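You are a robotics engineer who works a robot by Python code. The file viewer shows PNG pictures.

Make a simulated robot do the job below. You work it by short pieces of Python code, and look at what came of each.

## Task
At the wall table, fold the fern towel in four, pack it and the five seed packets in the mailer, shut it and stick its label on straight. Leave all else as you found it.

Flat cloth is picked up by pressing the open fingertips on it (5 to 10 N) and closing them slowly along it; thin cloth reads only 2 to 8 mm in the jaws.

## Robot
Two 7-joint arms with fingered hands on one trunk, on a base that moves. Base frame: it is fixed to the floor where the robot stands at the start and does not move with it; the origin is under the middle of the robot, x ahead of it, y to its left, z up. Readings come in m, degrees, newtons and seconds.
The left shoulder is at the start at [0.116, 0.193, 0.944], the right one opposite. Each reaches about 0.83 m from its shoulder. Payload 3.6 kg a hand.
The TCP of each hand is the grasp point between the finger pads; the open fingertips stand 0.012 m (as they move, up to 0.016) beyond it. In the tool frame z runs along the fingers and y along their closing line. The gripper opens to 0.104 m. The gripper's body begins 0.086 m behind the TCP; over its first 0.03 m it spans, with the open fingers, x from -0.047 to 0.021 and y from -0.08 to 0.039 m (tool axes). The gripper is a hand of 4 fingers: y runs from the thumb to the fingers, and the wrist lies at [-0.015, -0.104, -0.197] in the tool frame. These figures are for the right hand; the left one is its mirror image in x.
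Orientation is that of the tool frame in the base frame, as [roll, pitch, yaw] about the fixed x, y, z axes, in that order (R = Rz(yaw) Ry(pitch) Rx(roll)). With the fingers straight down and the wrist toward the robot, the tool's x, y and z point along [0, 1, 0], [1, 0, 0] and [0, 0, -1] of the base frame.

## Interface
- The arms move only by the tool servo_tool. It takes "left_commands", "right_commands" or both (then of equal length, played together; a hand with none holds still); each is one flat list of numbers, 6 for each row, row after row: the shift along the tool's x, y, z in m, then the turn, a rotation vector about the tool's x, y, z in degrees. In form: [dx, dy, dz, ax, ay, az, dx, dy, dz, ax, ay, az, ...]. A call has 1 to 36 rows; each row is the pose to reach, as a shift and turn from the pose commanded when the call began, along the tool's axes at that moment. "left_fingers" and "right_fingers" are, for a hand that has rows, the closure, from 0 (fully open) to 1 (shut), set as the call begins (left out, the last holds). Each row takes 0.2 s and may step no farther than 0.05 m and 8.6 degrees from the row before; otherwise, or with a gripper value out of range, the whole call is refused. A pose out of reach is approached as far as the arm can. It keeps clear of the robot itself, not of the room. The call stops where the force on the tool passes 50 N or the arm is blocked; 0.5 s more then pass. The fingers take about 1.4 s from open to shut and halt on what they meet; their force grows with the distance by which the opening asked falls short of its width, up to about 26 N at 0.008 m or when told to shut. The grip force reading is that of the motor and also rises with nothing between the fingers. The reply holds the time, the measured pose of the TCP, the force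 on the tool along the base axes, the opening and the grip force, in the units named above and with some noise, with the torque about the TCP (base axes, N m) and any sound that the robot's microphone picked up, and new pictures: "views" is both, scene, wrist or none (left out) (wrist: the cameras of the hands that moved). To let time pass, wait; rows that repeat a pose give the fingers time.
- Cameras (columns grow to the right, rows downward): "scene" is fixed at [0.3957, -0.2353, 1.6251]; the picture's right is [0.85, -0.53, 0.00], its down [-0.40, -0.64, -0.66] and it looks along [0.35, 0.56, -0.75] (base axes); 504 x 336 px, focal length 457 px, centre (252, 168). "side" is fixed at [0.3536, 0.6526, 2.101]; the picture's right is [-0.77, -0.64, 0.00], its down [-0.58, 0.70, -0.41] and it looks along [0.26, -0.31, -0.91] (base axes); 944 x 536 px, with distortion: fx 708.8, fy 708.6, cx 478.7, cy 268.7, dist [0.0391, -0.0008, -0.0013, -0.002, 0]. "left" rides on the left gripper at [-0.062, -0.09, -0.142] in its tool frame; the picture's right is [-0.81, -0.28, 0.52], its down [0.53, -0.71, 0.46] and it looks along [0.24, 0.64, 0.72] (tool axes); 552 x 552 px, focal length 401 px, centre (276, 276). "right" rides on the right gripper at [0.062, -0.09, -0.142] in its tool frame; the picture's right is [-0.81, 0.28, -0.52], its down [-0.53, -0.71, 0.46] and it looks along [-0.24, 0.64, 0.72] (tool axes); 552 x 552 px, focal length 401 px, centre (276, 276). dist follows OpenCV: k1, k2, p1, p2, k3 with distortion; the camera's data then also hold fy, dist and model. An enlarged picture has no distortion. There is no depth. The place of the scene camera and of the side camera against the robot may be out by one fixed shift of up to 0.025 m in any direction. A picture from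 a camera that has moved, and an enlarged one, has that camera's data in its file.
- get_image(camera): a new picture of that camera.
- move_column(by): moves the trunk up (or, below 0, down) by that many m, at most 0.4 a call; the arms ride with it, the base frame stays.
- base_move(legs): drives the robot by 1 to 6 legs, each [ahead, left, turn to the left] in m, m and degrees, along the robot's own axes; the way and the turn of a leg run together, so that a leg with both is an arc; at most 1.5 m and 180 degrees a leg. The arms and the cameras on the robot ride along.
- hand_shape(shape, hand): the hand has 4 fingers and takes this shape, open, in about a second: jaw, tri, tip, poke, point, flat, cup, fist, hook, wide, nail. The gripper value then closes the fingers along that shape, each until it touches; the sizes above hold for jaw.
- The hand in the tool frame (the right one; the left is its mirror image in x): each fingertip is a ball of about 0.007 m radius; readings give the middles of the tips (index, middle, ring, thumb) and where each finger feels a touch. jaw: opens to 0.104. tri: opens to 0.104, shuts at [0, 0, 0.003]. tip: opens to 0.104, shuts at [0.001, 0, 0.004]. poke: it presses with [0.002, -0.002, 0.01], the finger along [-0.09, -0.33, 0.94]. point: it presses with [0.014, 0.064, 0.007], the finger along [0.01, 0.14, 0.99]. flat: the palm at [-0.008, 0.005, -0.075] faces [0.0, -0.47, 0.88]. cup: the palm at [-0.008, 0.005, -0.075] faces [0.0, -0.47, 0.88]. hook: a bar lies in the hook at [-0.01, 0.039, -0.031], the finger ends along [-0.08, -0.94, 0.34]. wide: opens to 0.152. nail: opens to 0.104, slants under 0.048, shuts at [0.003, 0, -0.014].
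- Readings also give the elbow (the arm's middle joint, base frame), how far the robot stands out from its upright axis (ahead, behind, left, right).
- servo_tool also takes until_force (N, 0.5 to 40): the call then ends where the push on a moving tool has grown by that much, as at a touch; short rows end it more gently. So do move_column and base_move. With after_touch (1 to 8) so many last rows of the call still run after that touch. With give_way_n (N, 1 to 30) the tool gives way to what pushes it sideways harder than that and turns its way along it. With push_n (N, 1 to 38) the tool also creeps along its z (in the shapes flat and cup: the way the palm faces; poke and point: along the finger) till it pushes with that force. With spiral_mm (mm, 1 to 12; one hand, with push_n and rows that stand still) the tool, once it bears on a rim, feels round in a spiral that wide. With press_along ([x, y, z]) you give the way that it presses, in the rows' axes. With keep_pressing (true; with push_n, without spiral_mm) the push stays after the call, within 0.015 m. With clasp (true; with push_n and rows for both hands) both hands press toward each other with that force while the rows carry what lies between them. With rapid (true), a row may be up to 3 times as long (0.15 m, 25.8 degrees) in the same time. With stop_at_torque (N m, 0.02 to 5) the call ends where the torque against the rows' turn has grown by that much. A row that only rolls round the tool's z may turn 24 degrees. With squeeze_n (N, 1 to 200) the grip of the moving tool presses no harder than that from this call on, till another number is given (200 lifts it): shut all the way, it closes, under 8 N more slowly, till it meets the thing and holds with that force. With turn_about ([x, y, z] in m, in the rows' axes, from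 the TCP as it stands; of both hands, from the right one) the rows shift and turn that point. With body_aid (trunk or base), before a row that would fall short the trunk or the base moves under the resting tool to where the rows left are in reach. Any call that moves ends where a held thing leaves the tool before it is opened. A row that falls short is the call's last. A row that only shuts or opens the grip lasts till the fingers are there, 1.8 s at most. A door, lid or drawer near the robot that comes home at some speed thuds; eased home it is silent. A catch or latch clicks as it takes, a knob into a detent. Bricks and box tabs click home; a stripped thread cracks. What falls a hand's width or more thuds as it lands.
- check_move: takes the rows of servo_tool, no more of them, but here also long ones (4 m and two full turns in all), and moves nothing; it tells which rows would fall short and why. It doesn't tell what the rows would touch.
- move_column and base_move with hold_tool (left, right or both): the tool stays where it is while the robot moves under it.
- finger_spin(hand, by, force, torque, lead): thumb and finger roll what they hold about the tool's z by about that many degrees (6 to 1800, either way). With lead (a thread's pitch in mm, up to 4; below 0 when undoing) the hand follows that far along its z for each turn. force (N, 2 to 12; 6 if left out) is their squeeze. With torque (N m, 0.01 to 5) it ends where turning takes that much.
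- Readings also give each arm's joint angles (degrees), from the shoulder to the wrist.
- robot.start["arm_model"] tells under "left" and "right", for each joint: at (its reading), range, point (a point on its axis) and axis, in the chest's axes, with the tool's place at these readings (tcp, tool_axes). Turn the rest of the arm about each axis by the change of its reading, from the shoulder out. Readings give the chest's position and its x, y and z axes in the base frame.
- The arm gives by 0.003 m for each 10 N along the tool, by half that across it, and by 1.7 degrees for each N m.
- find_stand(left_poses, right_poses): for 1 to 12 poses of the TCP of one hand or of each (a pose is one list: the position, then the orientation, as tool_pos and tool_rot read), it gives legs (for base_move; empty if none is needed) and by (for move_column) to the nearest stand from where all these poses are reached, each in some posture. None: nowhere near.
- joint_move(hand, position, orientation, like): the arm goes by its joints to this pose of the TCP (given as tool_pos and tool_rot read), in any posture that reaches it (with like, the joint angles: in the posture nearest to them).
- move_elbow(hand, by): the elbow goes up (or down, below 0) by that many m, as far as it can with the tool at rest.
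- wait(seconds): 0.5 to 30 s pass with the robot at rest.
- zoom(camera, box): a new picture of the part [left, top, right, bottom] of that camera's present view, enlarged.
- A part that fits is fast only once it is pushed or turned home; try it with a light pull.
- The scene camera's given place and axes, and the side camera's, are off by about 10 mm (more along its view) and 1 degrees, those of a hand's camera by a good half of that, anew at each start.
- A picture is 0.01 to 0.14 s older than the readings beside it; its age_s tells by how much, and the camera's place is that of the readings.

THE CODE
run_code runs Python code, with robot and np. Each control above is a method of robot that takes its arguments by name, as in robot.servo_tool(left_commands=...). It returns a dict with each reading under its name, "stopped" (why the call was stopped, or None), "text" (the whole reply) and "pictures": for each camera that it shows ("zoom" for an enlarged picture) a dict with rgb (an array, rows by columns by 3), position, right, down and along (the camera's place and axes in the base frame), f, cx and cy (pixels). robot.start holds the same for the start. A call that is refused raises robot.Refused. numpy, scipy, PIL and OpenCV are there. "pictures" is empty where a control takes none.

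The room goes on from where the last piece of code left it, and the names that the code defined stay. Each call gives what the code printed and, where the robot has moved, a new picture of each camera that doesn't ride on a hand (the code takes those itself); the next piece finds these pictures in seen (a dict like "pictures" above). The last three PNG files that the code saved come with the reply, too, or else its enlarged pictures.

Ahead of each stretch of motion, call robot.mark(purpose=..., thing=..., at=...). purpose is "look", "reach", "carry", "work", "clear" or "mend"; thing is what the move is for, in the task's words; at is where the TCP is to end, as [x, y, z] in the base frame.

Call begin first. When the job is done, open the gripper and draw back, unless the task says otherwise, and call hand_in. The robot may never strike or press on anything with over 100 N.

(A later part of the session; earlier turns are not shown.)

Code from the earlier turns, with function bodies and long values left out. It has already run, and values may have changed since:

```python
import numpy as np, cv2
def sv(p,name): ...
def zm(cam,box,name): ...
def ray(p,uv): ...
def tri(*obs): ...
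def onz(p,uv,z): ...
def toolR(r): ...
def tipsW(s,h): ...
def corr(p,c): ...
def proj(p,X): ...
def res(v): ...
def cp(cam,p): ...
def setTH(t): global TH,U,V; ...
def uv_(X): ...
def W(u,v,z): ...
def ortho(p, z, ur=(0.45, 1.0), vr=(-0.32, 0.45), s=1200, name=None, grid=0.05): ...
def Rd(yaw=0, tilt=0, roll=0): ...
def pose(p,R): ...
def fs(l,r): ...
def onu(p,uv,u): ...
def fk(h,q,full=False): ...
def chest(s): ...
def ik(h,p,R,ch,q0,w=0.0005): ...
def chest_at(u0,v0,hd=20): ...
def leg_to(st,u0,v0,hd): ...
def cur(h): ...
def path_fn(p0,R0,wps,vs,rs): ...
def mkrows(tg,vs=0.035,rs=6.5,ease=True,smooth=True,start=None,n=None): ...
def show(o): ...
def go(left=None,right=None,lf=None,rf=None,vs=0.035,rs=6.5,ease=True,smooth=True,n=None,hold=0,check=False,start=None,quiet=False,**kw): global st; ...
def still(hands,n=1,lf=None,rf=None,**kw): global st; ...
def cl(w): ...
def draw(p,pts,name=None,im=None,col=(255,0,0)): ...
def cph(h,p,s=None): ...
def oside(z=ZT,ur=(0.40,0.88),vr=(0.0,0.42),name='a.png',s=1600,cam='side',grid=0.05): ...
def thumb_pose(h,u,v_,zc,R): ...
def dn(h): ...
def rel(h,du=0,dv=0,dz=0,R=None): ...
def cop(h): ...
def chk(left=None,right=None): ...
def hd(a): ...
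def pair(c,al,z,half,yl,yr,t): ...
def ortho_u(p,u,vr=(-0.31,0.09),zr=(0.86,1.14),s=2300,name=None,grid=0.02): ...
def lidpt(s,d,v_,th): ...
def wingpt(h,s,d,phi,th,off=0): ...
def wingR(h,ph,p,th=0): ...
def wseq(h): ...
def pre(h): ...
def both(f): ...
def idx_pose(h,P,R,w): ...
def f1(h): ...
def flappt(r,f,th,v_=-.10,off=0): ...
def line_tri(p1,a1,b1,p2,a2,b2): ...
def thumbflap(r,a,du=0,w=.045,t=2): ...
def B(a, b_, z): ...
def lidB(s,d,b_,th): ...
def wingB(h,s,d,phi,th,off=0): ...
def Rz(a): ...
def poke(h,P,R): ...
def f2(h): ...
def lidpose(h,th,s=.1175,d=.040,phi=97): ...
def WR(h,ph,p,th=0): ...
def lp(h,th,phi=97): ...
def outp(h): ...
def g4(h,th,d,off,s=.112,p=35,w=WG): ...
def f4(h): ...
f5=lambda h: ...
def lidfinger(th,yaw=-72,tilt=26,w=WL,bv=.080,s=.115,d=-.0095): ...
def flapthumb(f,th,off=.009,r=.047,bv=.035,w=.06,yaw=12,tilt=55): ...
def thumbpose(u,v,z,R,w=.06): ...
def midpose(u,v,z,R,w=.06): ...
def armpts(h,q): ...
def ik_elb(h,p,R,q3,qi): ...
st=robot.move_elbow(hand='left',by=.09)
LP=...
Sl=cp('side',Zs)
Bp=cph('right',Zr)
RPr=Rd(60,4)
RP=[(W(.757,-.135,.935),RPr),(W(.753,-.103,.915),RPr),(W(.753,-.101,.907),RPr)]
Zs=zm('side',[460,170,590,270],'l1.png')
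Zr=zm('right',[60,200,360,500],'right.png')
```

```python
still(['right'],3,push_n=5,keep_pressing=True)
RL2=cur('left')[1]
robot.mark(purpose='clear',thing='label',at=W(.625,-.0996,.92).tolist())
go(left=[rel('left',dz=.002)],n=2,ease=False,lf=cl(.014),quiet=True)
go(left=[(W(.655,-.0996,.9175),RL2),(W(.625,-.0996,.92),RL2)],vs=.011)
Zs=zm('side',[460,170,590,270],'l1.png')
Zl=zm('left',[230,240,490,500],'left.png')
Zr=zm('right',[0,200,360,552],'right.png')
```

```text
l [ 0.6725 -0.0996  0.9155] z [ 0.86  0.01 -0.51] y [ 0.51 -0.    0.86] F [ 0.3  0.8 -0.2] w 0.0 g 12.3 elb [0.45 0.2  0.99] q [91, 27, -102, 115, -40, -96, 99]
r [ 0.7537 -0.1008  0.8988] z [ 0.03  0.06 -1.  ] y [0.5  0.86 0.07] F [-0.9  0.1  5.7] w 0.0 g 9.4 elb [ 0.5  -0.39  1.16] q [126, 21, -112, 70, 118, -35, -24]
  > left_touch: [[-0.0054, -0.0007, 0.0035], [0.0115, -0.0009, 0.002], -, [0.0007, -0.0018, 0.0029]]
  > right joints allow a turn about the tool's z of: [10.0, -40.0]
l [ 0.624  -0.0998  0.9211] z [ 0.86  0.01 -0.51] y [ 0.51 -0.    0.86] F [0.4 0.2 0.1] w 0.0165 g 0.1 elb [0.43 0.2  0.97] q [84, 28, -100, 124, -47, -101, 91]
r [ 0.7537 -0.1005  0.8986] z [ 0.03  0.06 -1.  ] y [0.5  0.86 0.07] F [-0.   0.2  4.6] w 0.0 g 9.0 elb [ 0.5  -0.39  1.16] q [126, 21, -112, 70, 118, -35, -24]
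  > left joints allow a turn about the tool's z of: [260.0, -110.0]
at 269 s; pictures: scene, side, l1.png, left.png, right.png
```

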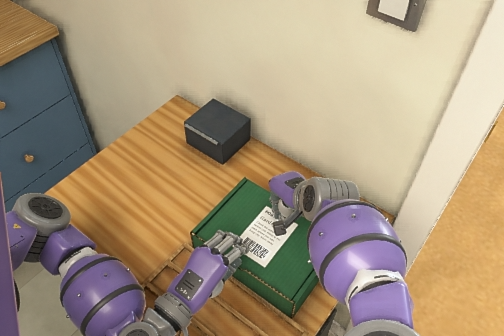

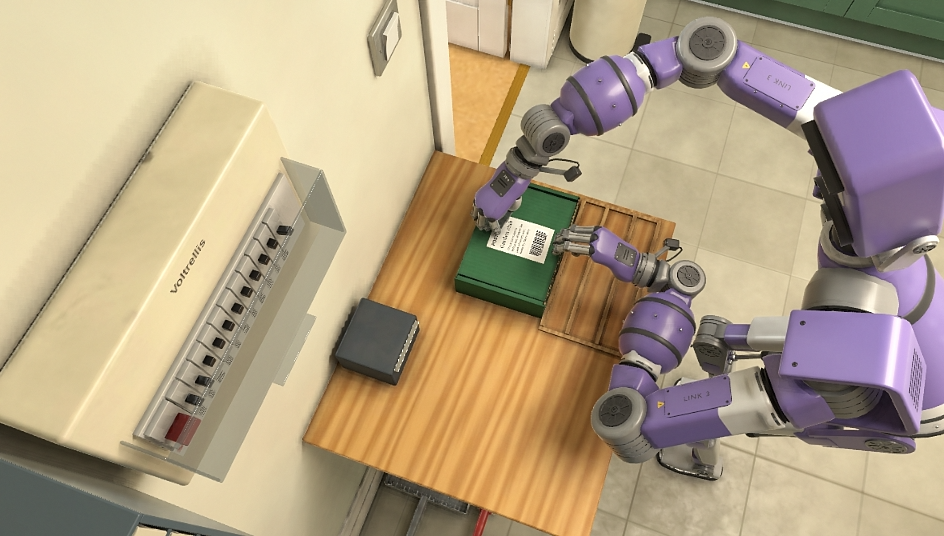

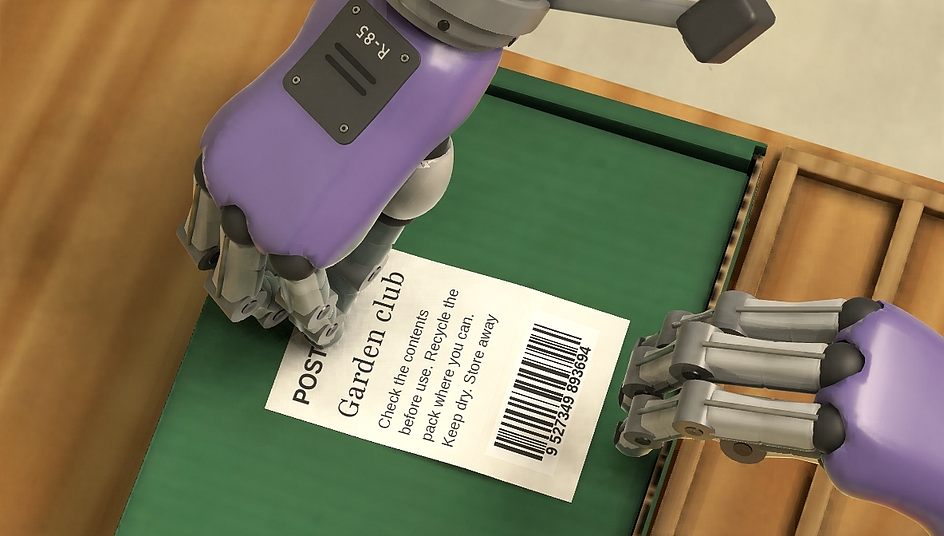

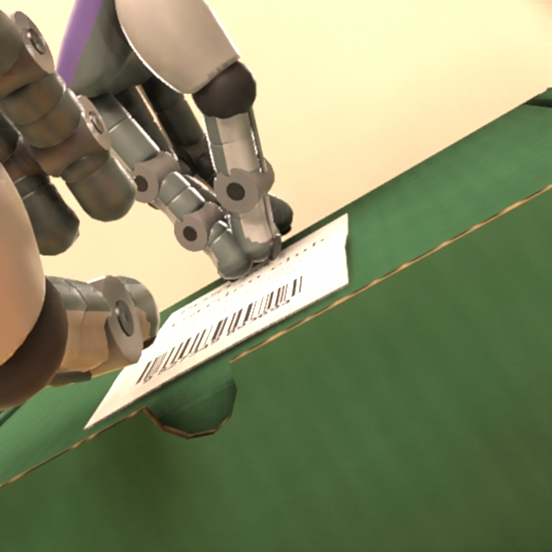

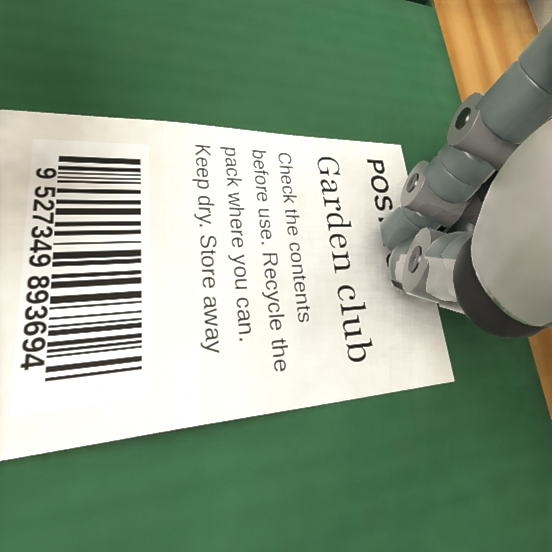

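```python
Sl=cp('side',Zs);Bp=cph('right',Zr);A=cph('left',Zl)
for k,obs in[('farL',[(Sl,(265,409)),(Bp,(401,145))]),('farR',[(Bp,(455,381)),(A,(347,213))]),('nearR',[(Sl,(630,320)),(A,(348,284))]),('nearL',[(Sl,(572,502)),(A,(85,428))])]:
    r=tri(*obs);print(k,uv_(r[0]),r[1],uv_(onz(obs[0][0],obs[0][1],.889)))
oside(.889,(.60,.82),(-.24,.04),'a.png',3000,grid=.02)
```

```text
farL [ 0.7614 -0.0592  0.8893] [0.0, 0.0] [ 0.7614 -0.0593  0.889 ]
farR [ 0.763  -0.1354  0.8896] [0.0011, 0.0011] [ 0.7633 -0.1342  0.889 ]
nearR [ 0.6507 -0.1385  0.8859] [0.0004, 0.0004] [ 0.6504 -0.1364  0.889 ]
nearL [ 0.6487 -0.0631  0.8864] [0.0007, 0.0007] [ 0.6483 -0.0612  0.889 ]
at 269 s; pictures: a.png
```

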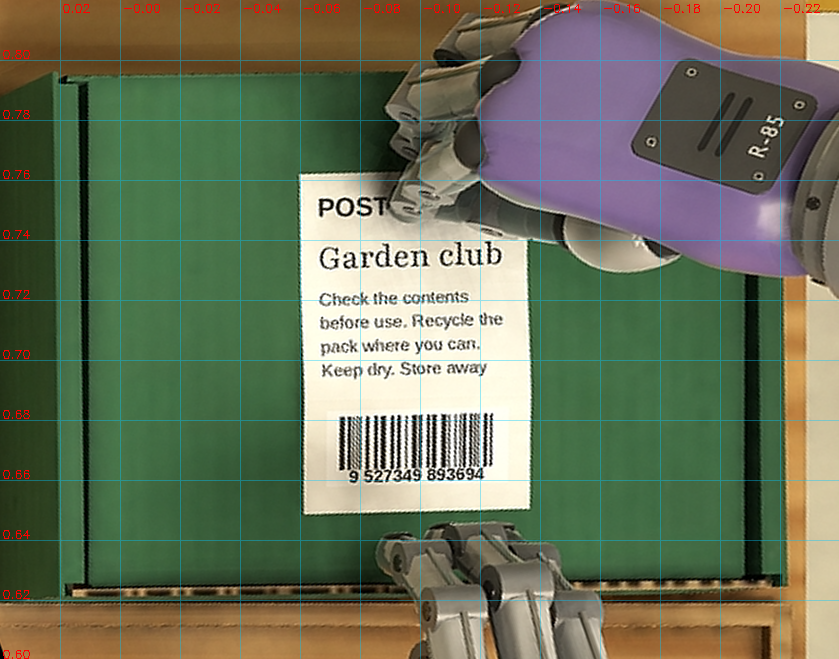

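```python
LP=[(W(.615,-.085,.965),Rd(0,57)),(W(.63,.05,1.01),Rd(-8,50)),(W(.66,.19,1.02),Rd(-20,42))]
o=go(left=LP,check=True)
robot.mark(purpose='clear',thing='label',at=LP[-1][0].tolist())
go(left=LP,lf=0.0)
robot.mark(purpose='work',thing='label',at=W(.722,-.094,.898).tolist())
p,R=cur('right'); z=p[2]
go(right=[(W(.748,-.099,z),R),(W(.722,-.094,z),R)],vs=.007,push_n=9,keep_pressing=True)
print([uv_(t) for t in tipsW(st,'right')])
Zs=zm('side',[460,170,590,270],'l1.png')
Zr=zm('right',[0,150,400,552],'right.png')
```

```text
11 rows: left hand would fall short: row 5, 6, 7, 8, 9 (row 5: joint 4 at its end (1 is at the shoulder); short by 0.028 m and 2.0 degrees; another posture of the arm reaches the last pose; with body_aid the robot looks for a place from which the rows are in reach)
left fingertips at the last pose, as now bent (base frame): [[0.57, 0.399, 1.026], [0.57, 0.416, 1.026], [0.567, 0.433, 1.028], [0.547, 0.405, 1.007]]
l [ 0.6203 -0.0207  0.994 ] z [ 0.8  -0.06 -0.6 ] y [ 0.6  -0.05  0.8 ] F [0.4 0.1 0. ] w 0.1036 g 0.0 elb [0.39 0.3  1.03] q [89, 50, -87, 144, -30, -89, 86]
r [ 0.7536 -0.1006  0.8985] z [ 0.03  0.06 -1.  ] y [0.5  0.86 0.07] F [-1.1  0.6  4.5] w 0.0 g 9.3 elb [ 0.5  -0.39  1.16] q [126, 21, -112, 70, 118, -35, -24]
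  > left hand out of reach, approached as far as the arm can: row 5 (row 5: joint 4 at its end (1 is at the shoulder); short by 0.029 m and 2.0 degrees)
  > left joints allow a turn about the tool's z of: [0.0, -100.0]
l [ 0.6204 -0.0206  0.9936] z [ 0.8  -0.05 -0.6 ] y [ 0.6  -0.05  0.8 ] F [-0.7 -1.  -0.9] w 0.1036 g 0.1 elb [0.39 0.3  1.02] q [89, 50, -88, 144, -30, -89, 86]
r [ 0.7253 -0.0958  0.8973] z [ 0.04  0.06 -1.  ] y [0.5  0.86 0.07] F [ 3.2 -0.4  8.5] w 0.0 g 8.8 elb [ 0.49 -0.4   1.18] q [130, 23, -116, 80, 113, -29, -14]
  > right joints allow a turn about the tool's z of: [0.0, -60.0]
[array([ 0.7216, -0.0896,  0.8937]), array([ 0.7353, -0.0996,  0.8948]), array([ 0.7515, -0.1059,  0.8979]), array([ 0.7232, -0.0994,  0.895 ])]
at 272 s; pictures: scene, side, l1.png, right.png
```

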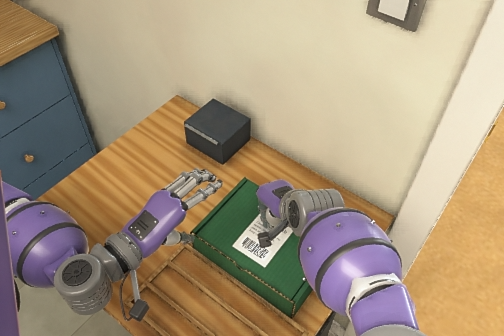

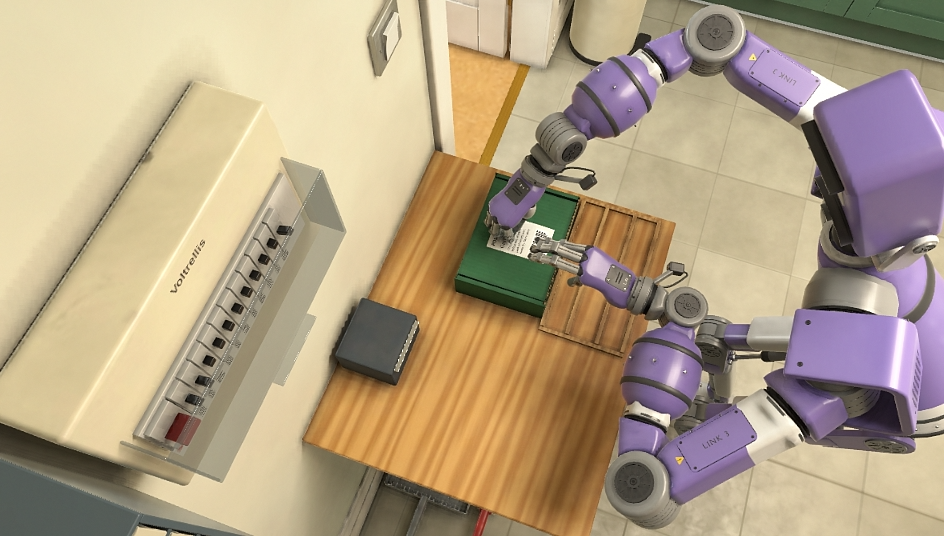

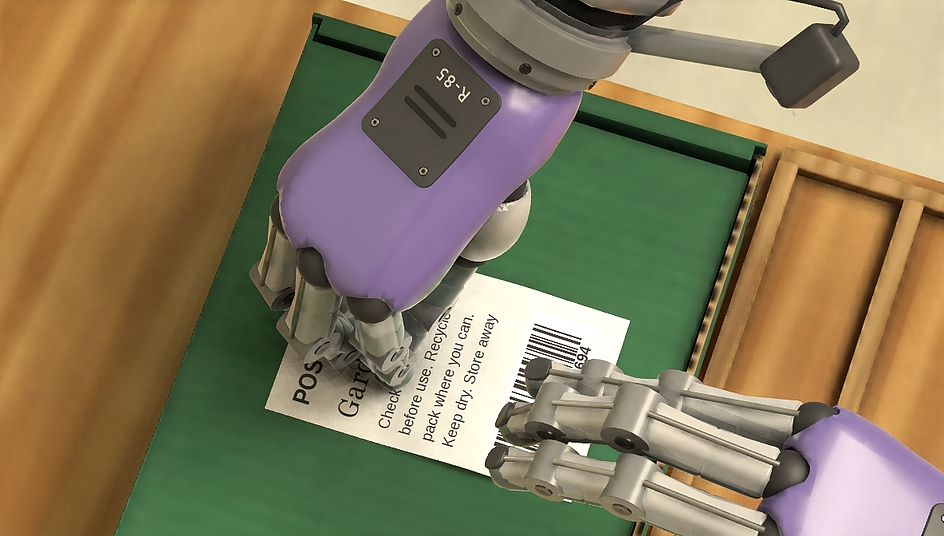

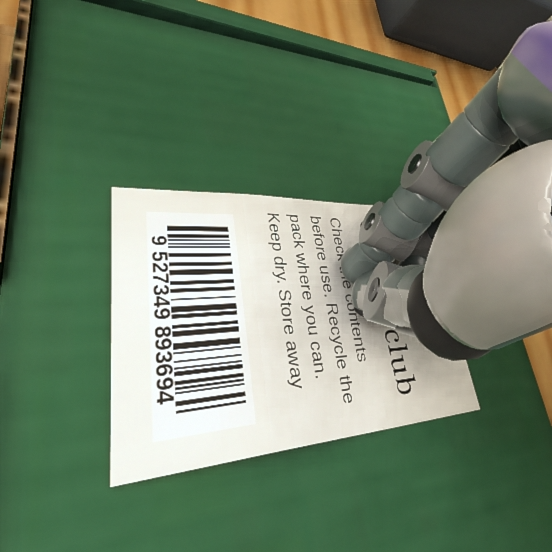

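```python
LP=[(W(.655,.07,.995),Rd(-6,53)),(W(.68,.20,1.0),Rd(-12,52))]
o=go(left=LP,check=True)
if 'every row' in o['text']:
    robot.mark(purpose='clear',thing='label',at=LP[-1][0].tolist())
    go(left=LP)
    p,R=cur('right'); z=p[2]
    # label axes: centre line v(u), yaw 1.2 deg
    def LW(u,dv,dz=0): return (W(u,-.0985+(u-.705)*.021+dv,z+dz),R)
    S1=[LW(.70,.008,-.0008),LW(.662,.009,-.002),LW(.658,.018,-.002),LW(.662,.026,-.002),LW(.705,.026,-.0006),LW(.747,.026,.0005),LW(.752,.012,.0006),LW(.752,-.012,.0006),LW(.747,-.027,.0005)]
    S2=[LW(.705,-.027,-.0006),LW(.662,-.027,-.002),LW(.658,-.018,-.002),LW(.662,-.009,-.002),LW(.705,-.009,-.0006),LW(.742,-.009,.0004)]
    o=go(right=S1+S2,check=True,vs=.014)
```

```text
8 rows: every row is in reach
left fingertips at the last pose, as now bent (base frame): [[0.612, 0.42, 1.044], [0.611, 0.437, 1.045], [0.605, 0.454, 1.047], [0.538, 0.416, 0.952]]
l [0.6824 0.1996 0.999 ] z [ 0.77 -0.17 -0.61] y [ 0.6  -0.13  0.79] F [ 0.6 -0.3  0. ] w 0.104 g 0.1 elb [0.23 0.39 1.13] q [88, 90, -79, 122, -47, -28, 129]
r [ 0.725  -0.096   0.8973] z [ 0.04  0.06 -1.  ] y [0.5  0.86 0.08] F [ 3.9 -0.3  9.7] w 0.0 g 9.2 elb [ 0.49 -0.4   1.18] q [130, 23, -116, 81, 113, -29, -14]
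  > left joints allow a turn about the tool's z of: [10.0, -140.0]
31 rows: every row is in reach
right fingertips at the last pose, as now bent (base frame): [[0.726, 0.159, 0.889], [0.742, 0.154, 0.89], [0.759, 0.153, 0.893], [0.731, 0.15, 0.891]]
at 274 s; pictures: scene, side
```

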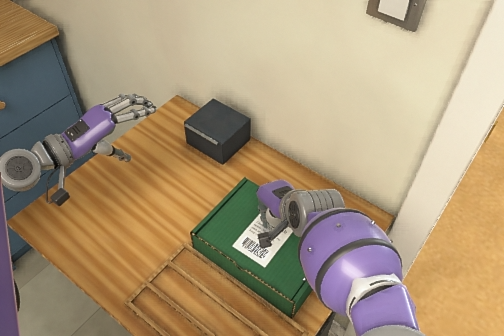

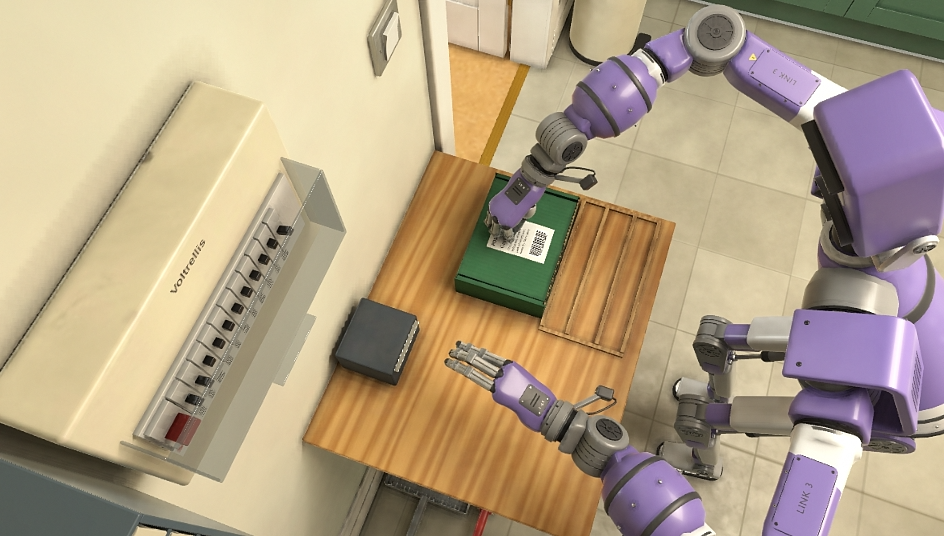

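```python
robot.mark(purpose='work',thing='label',at=S1[5][0].tolist())
go(right=S1[:6],vs=.011,push_n=9,keep_pressing=True)
print([uv_(t) for t in tipsW(st,'right')])
Zs=zm('side',[460,170,590,270],'l1.png')
Zr=zm('right',[0,150,400,552],'right.png')
```

```text
l [0.6803 0.2    0.9991] z [ 0.77 -0.17 -0.61] y [ 0.6  -0.13  0.79] F [ 0.  -0.8  0.9] w 0.104 g 0.1 elb [0.23 0.39 1.13] q [88, 90, -79, 122, -47, -28, 129]
r [ 0.7436 -0.0691  0.8983] z [ 0.03  0.06 -1.  ] y [0.5  0.86 0.07] F [-3.1 -0.7  9.5] w 0.0 g 8.7 elb [ 0.5  -0.38  1.16] q [126, 18, -110, 72, 112, -34, -16]
  > right_touch: [-, -, -, [0.0032, -0.0029, 0.0075]]
  > right joints allow a turn about the tool's z of: [10.0, -40.0]
[array([ 0.74  , -0.062 ,  0.8944]), array([ 0.7543, -0.0731,  0.8955]), array([ 0.7691, -0.08  ,  0.8978]), array([ 0.7417, -0.0729,  0.8958])]
at 278 s; pictures: scene, side, l1.png, right.png
```

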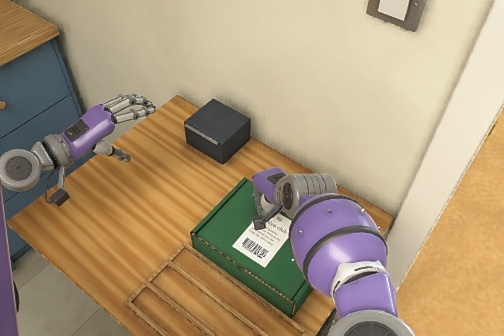

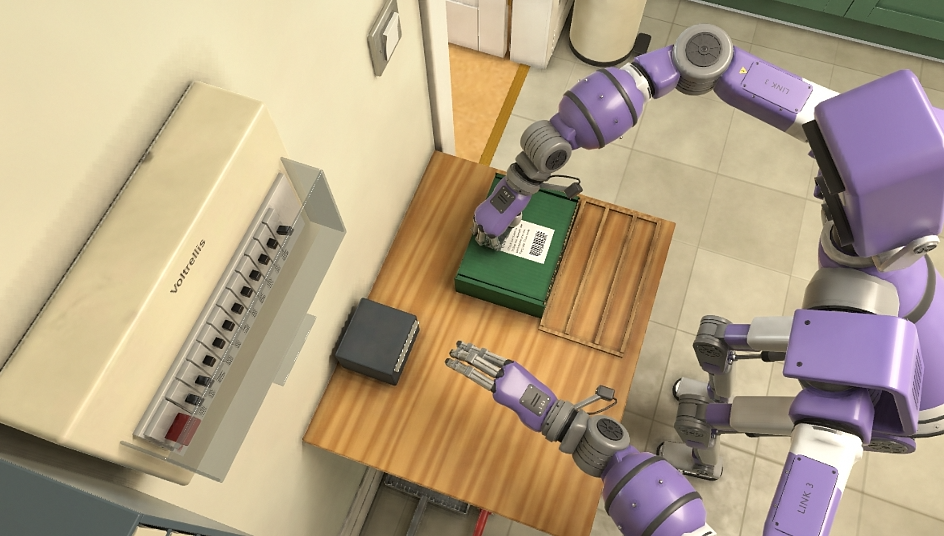

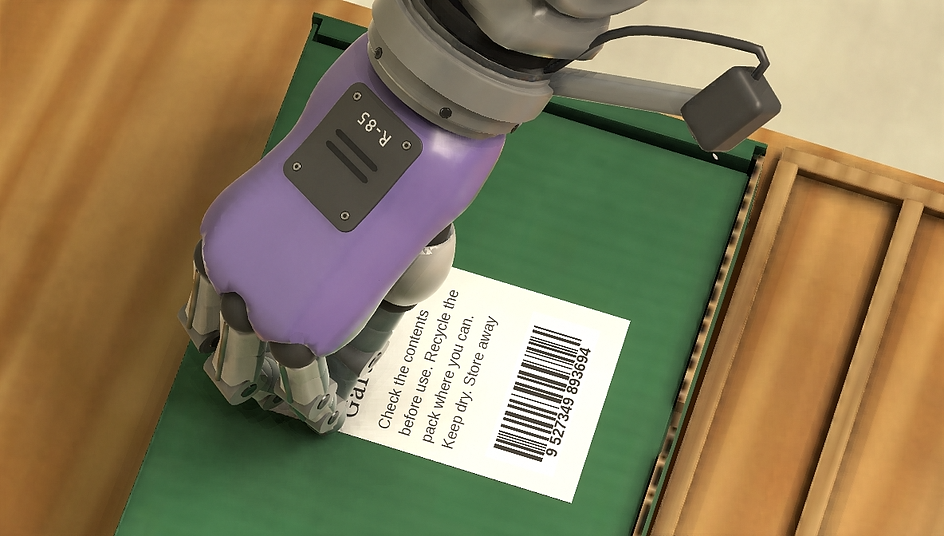

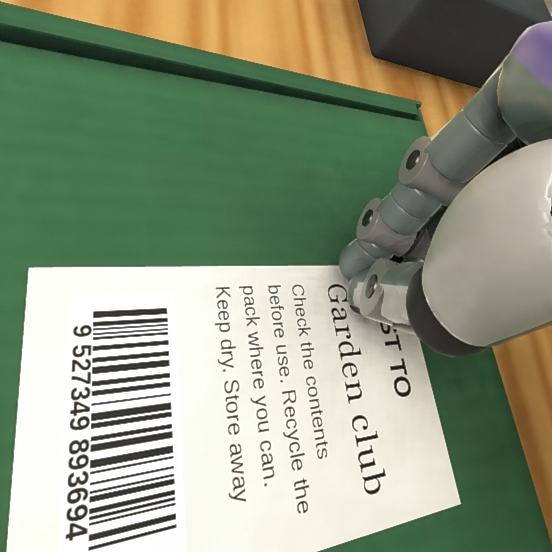

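```python
p,R=cur('right'); z=p[2]-.0005
S2=[LW(.753,.024,.0006),LW(.754,.008,.0006),LW(.754,-.012,.0006),LW(.752,-.028,.0005),LW(.735,-.029,.0003),LW(.70,-.029,-.0006),LW(.660,-.029,-.002),LW(.654,-.02,-.002),LW(.657,-.009,-.002),LW(.705,-.009,-.0006),LW(.742,-.009,.0004)]
robot.mark(purpose='work',thing='label',at=S2[-1][0].tolist())
go(right=S2,vs=.011,push_n=9)
print([uv_(t) for t in tipsW(st,'right')])
Zs=zm('side',[460,170,590,270],'l1.png')
RP=[rel('right',dz=.035),(W(.745,-.20,.975),Rd(55,15)),(W(.72,-.29,1.0),Rd(45,28))]
o=go(right=RP,check=True)
```

```text
l [0.6802 0.2001 0.9991] z [ 0.77 -0.17 -0.61] y [ 0.6  -0.13  0.79] F [0.3 0.8 0.3] w 0.104 g 0.0 elb [0.23 0.39 1.13] q [88, 90, -79, 122, -47, -28, 129]
r [ 0.743  -0.1077  0.8993] z [ 0.03  0.06 -1.  ] y [0.5  0.86 0.07] F [-4.3 -1.5  8.9] w 0.0 g 9.0 elb [ 0.49 -0.41  1.15] q [122, 25, -104, 75, 107, -38, -18]
  > right joints allow a turn about the tool's z of: [10.0, -50.0]
[array([ 0.7393, -0.1006,  0.8954]), array([ 0.7537, -0.1117,  0.8965]), array([ 0.7685, -0.1185,  0.8987]), array([ 0.7412, -0.1103,  0.8973])]
8 rows: every row is in reach
right fingertips at the last pose, as now bent (base frame): [[0.771, -0.019, 0.993], [0.786, -0.029, 0.992], [0.802, -0.036, 0.995], [0.775, -0.028, 0.991]]
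at 284 s; pictures: scene, side, l1.png
```

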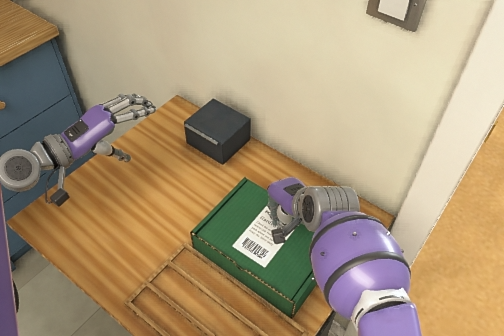

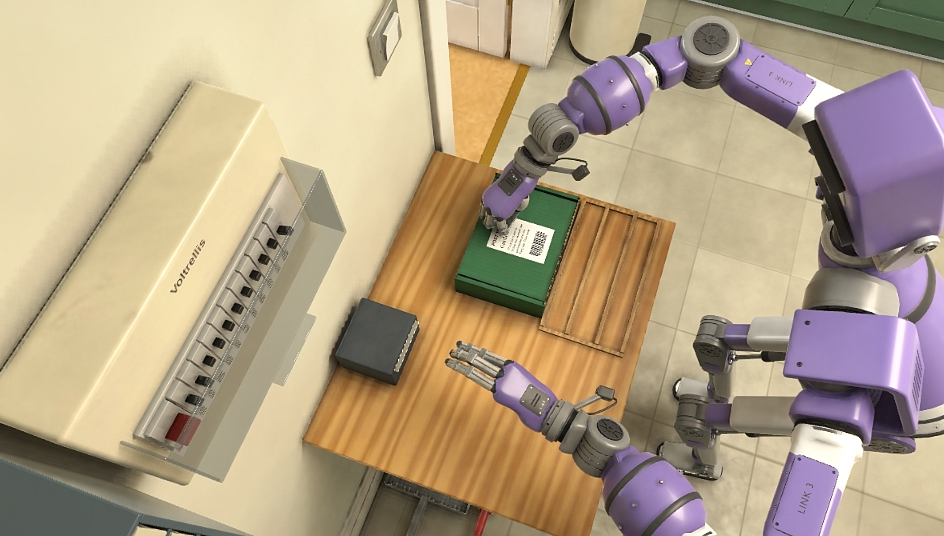

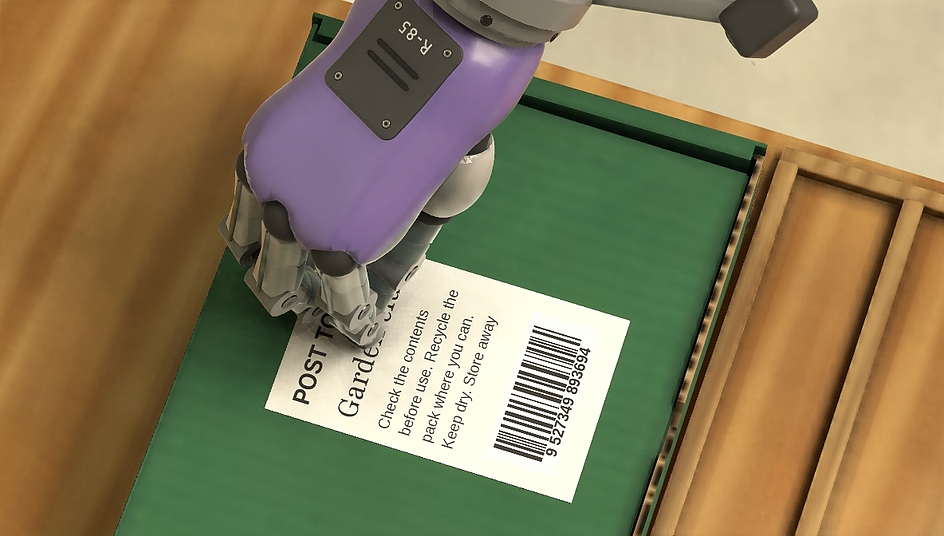

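```python
robot.mark(purpose='clear',thing='label',at=RP[-1][0].tolist())
go(right=RP,rf=0.0,views='wrist')
sv(st['pictures']['right'],'right.png')
Zc=zm('scene',[170,160,380,330],'l2.png')
oside(.889,(.60,.82),(-.24,.04),'a.png',3000,grid=.02)
```

```text
l [0.6813 0.201  1.0002] z [ 0.77 -0.17 -0.61] y [ 0.6  -0.13  0.79] F [-0.2 -0.6 -0.7] w 0.104 g 0.1 elb [0.23 0.39 1.13] q [88, 90, -78, 122, -47, -28, 129]
r [ 0.7191 -0.2928  0.9962] z [ 0.34  0.33 -0.88] y [0.62 0.62 0.47] F [ 0.7 -0.9  0.6] w 0.1036 g 0.0 elb [ 0.35 -0.58  1.14] q [121, 66, -95, 102, 111, -23, -24]
  > right joints allow a turn about the tool's z of: [0.0, -160.0]
at 286 s; pictures: scene, side, right.png, l2.png, a.png
```

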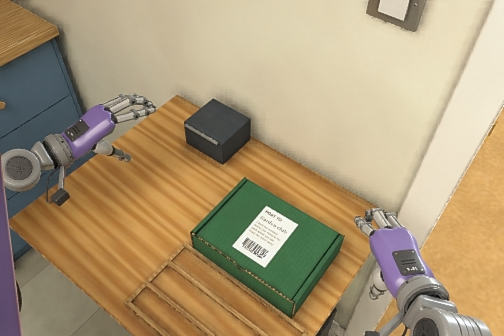

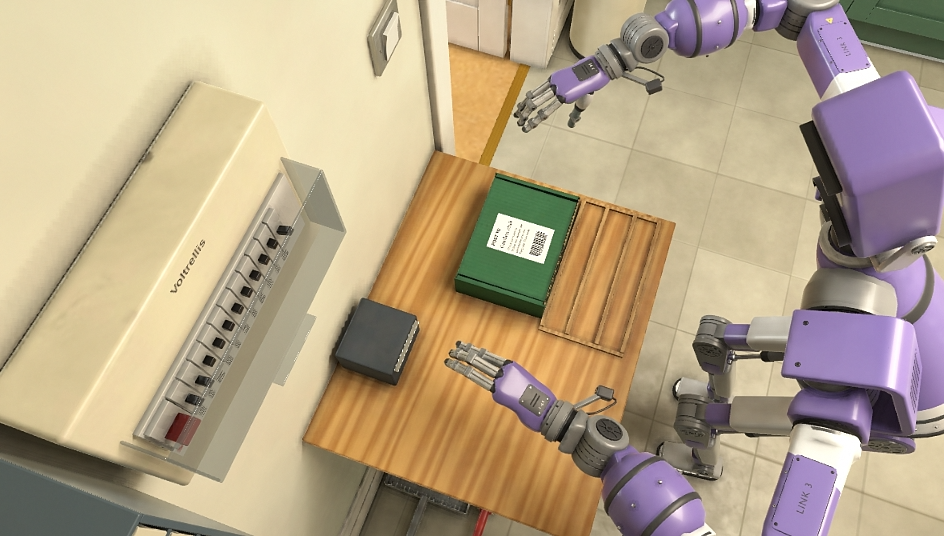

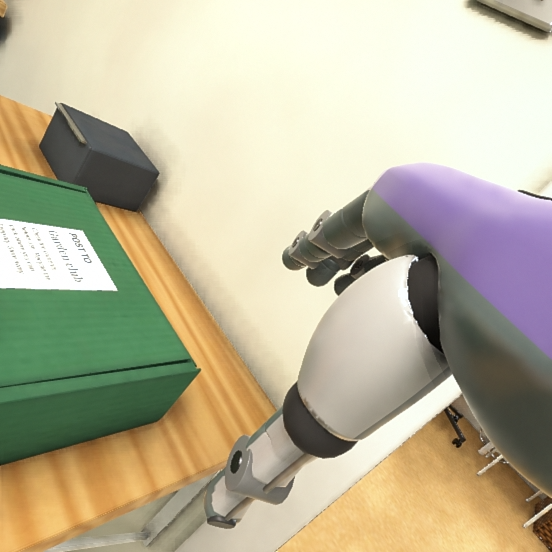

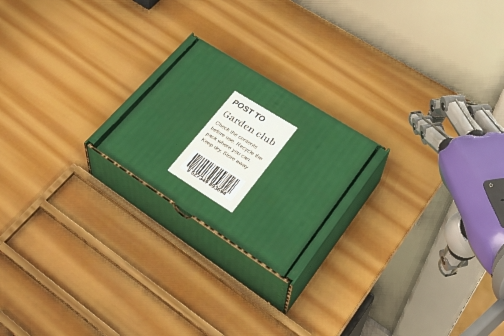

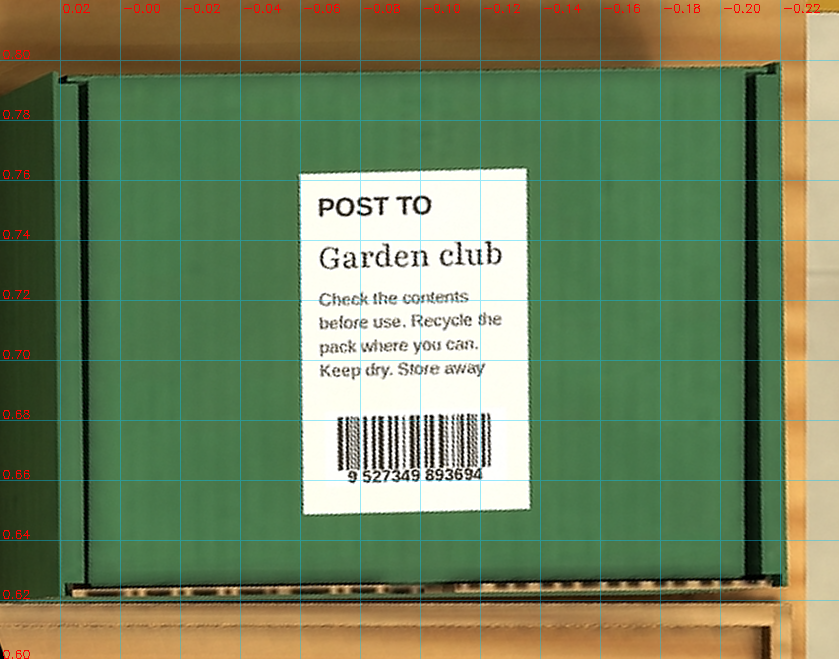

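```python
st=robot.wait(seconds=4)
now=robot.get_image(camera='side')['pictures']['side']['rgb']; s0=robot.start['pictures']['side']['rgb']
from PIL import Image
im=np.hstack([s0[130:536,290:700],now[130:536,290:700]])
Image.fromarray(im.astype(np.uint8)).resize((1640,812),Image.LANCZOS).save('cmp.png')
zm('scene',[180,215,320,325],'l2.png')
zm('right',[0,150,260,470],'right.png')
```

```text
at 290 s; pictures: scene, side, cmp.png, l2.png, right.png
```

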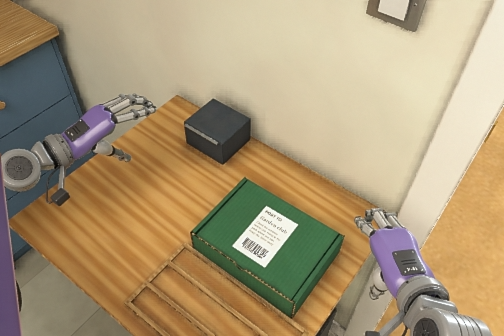

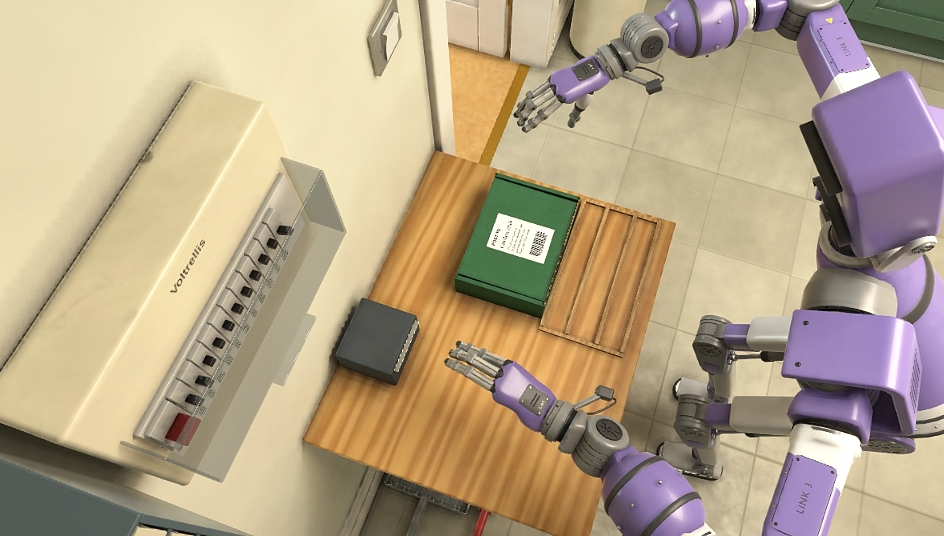

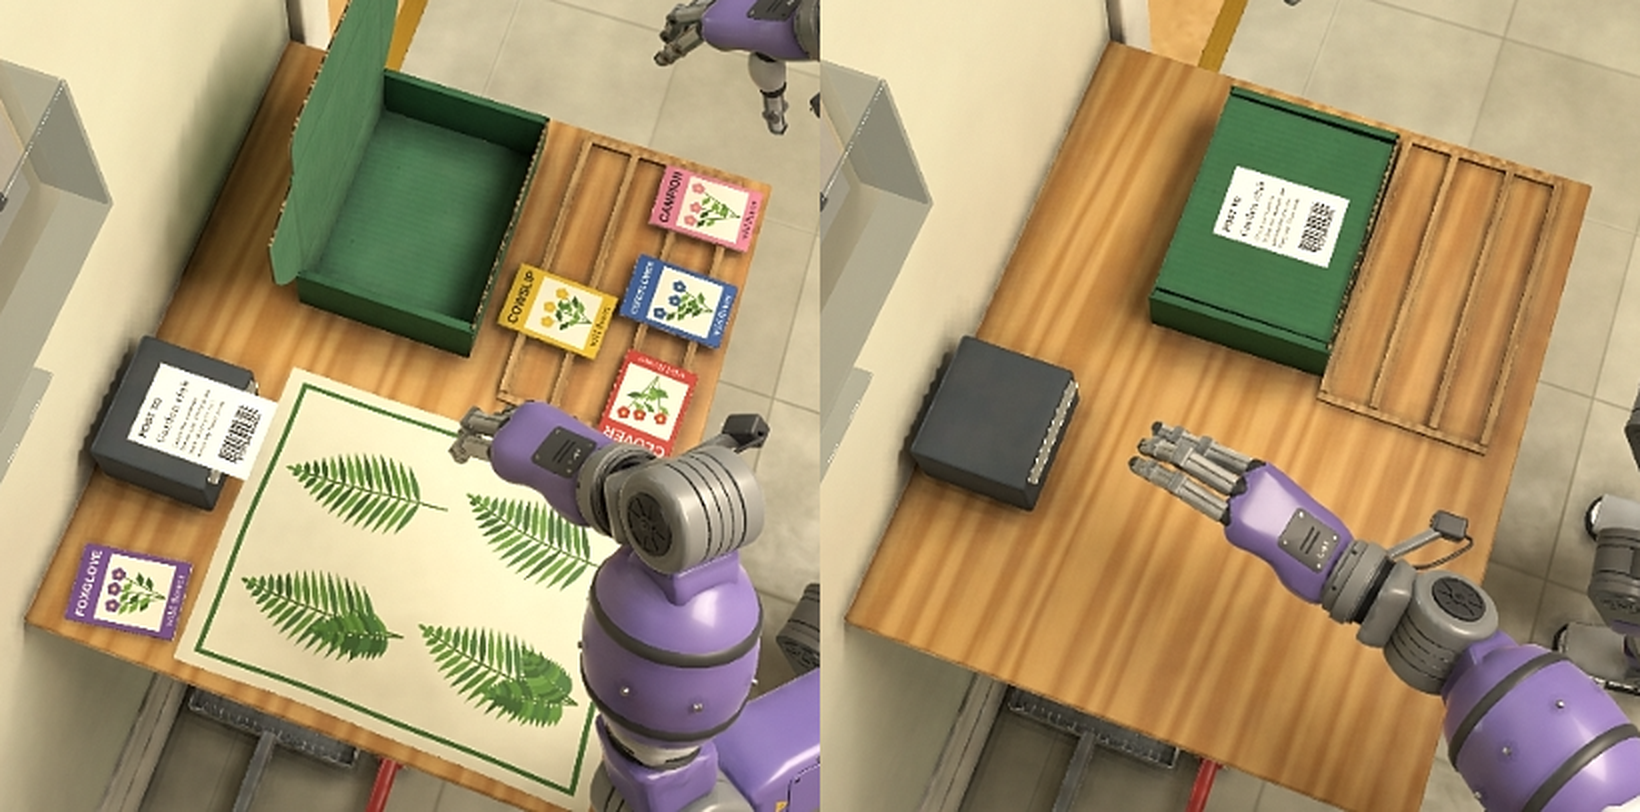

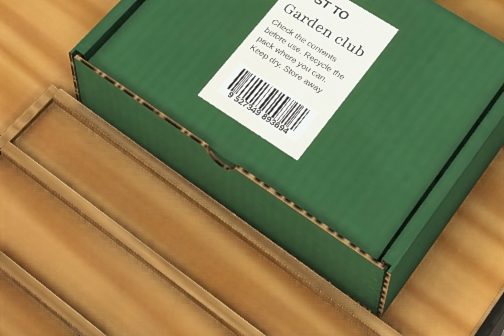

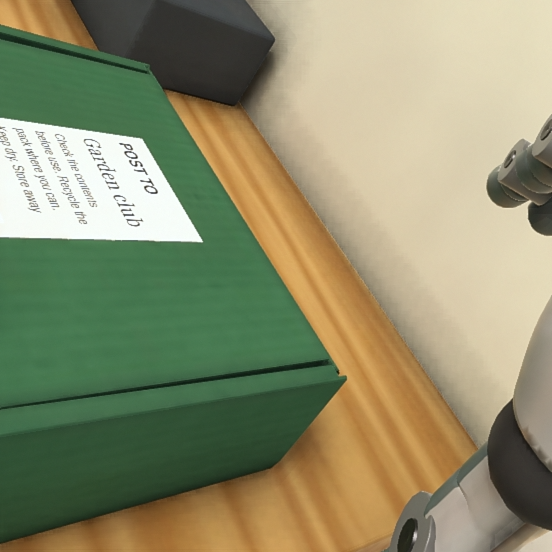

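Request:
hand_in()

```text
Handed in.
```

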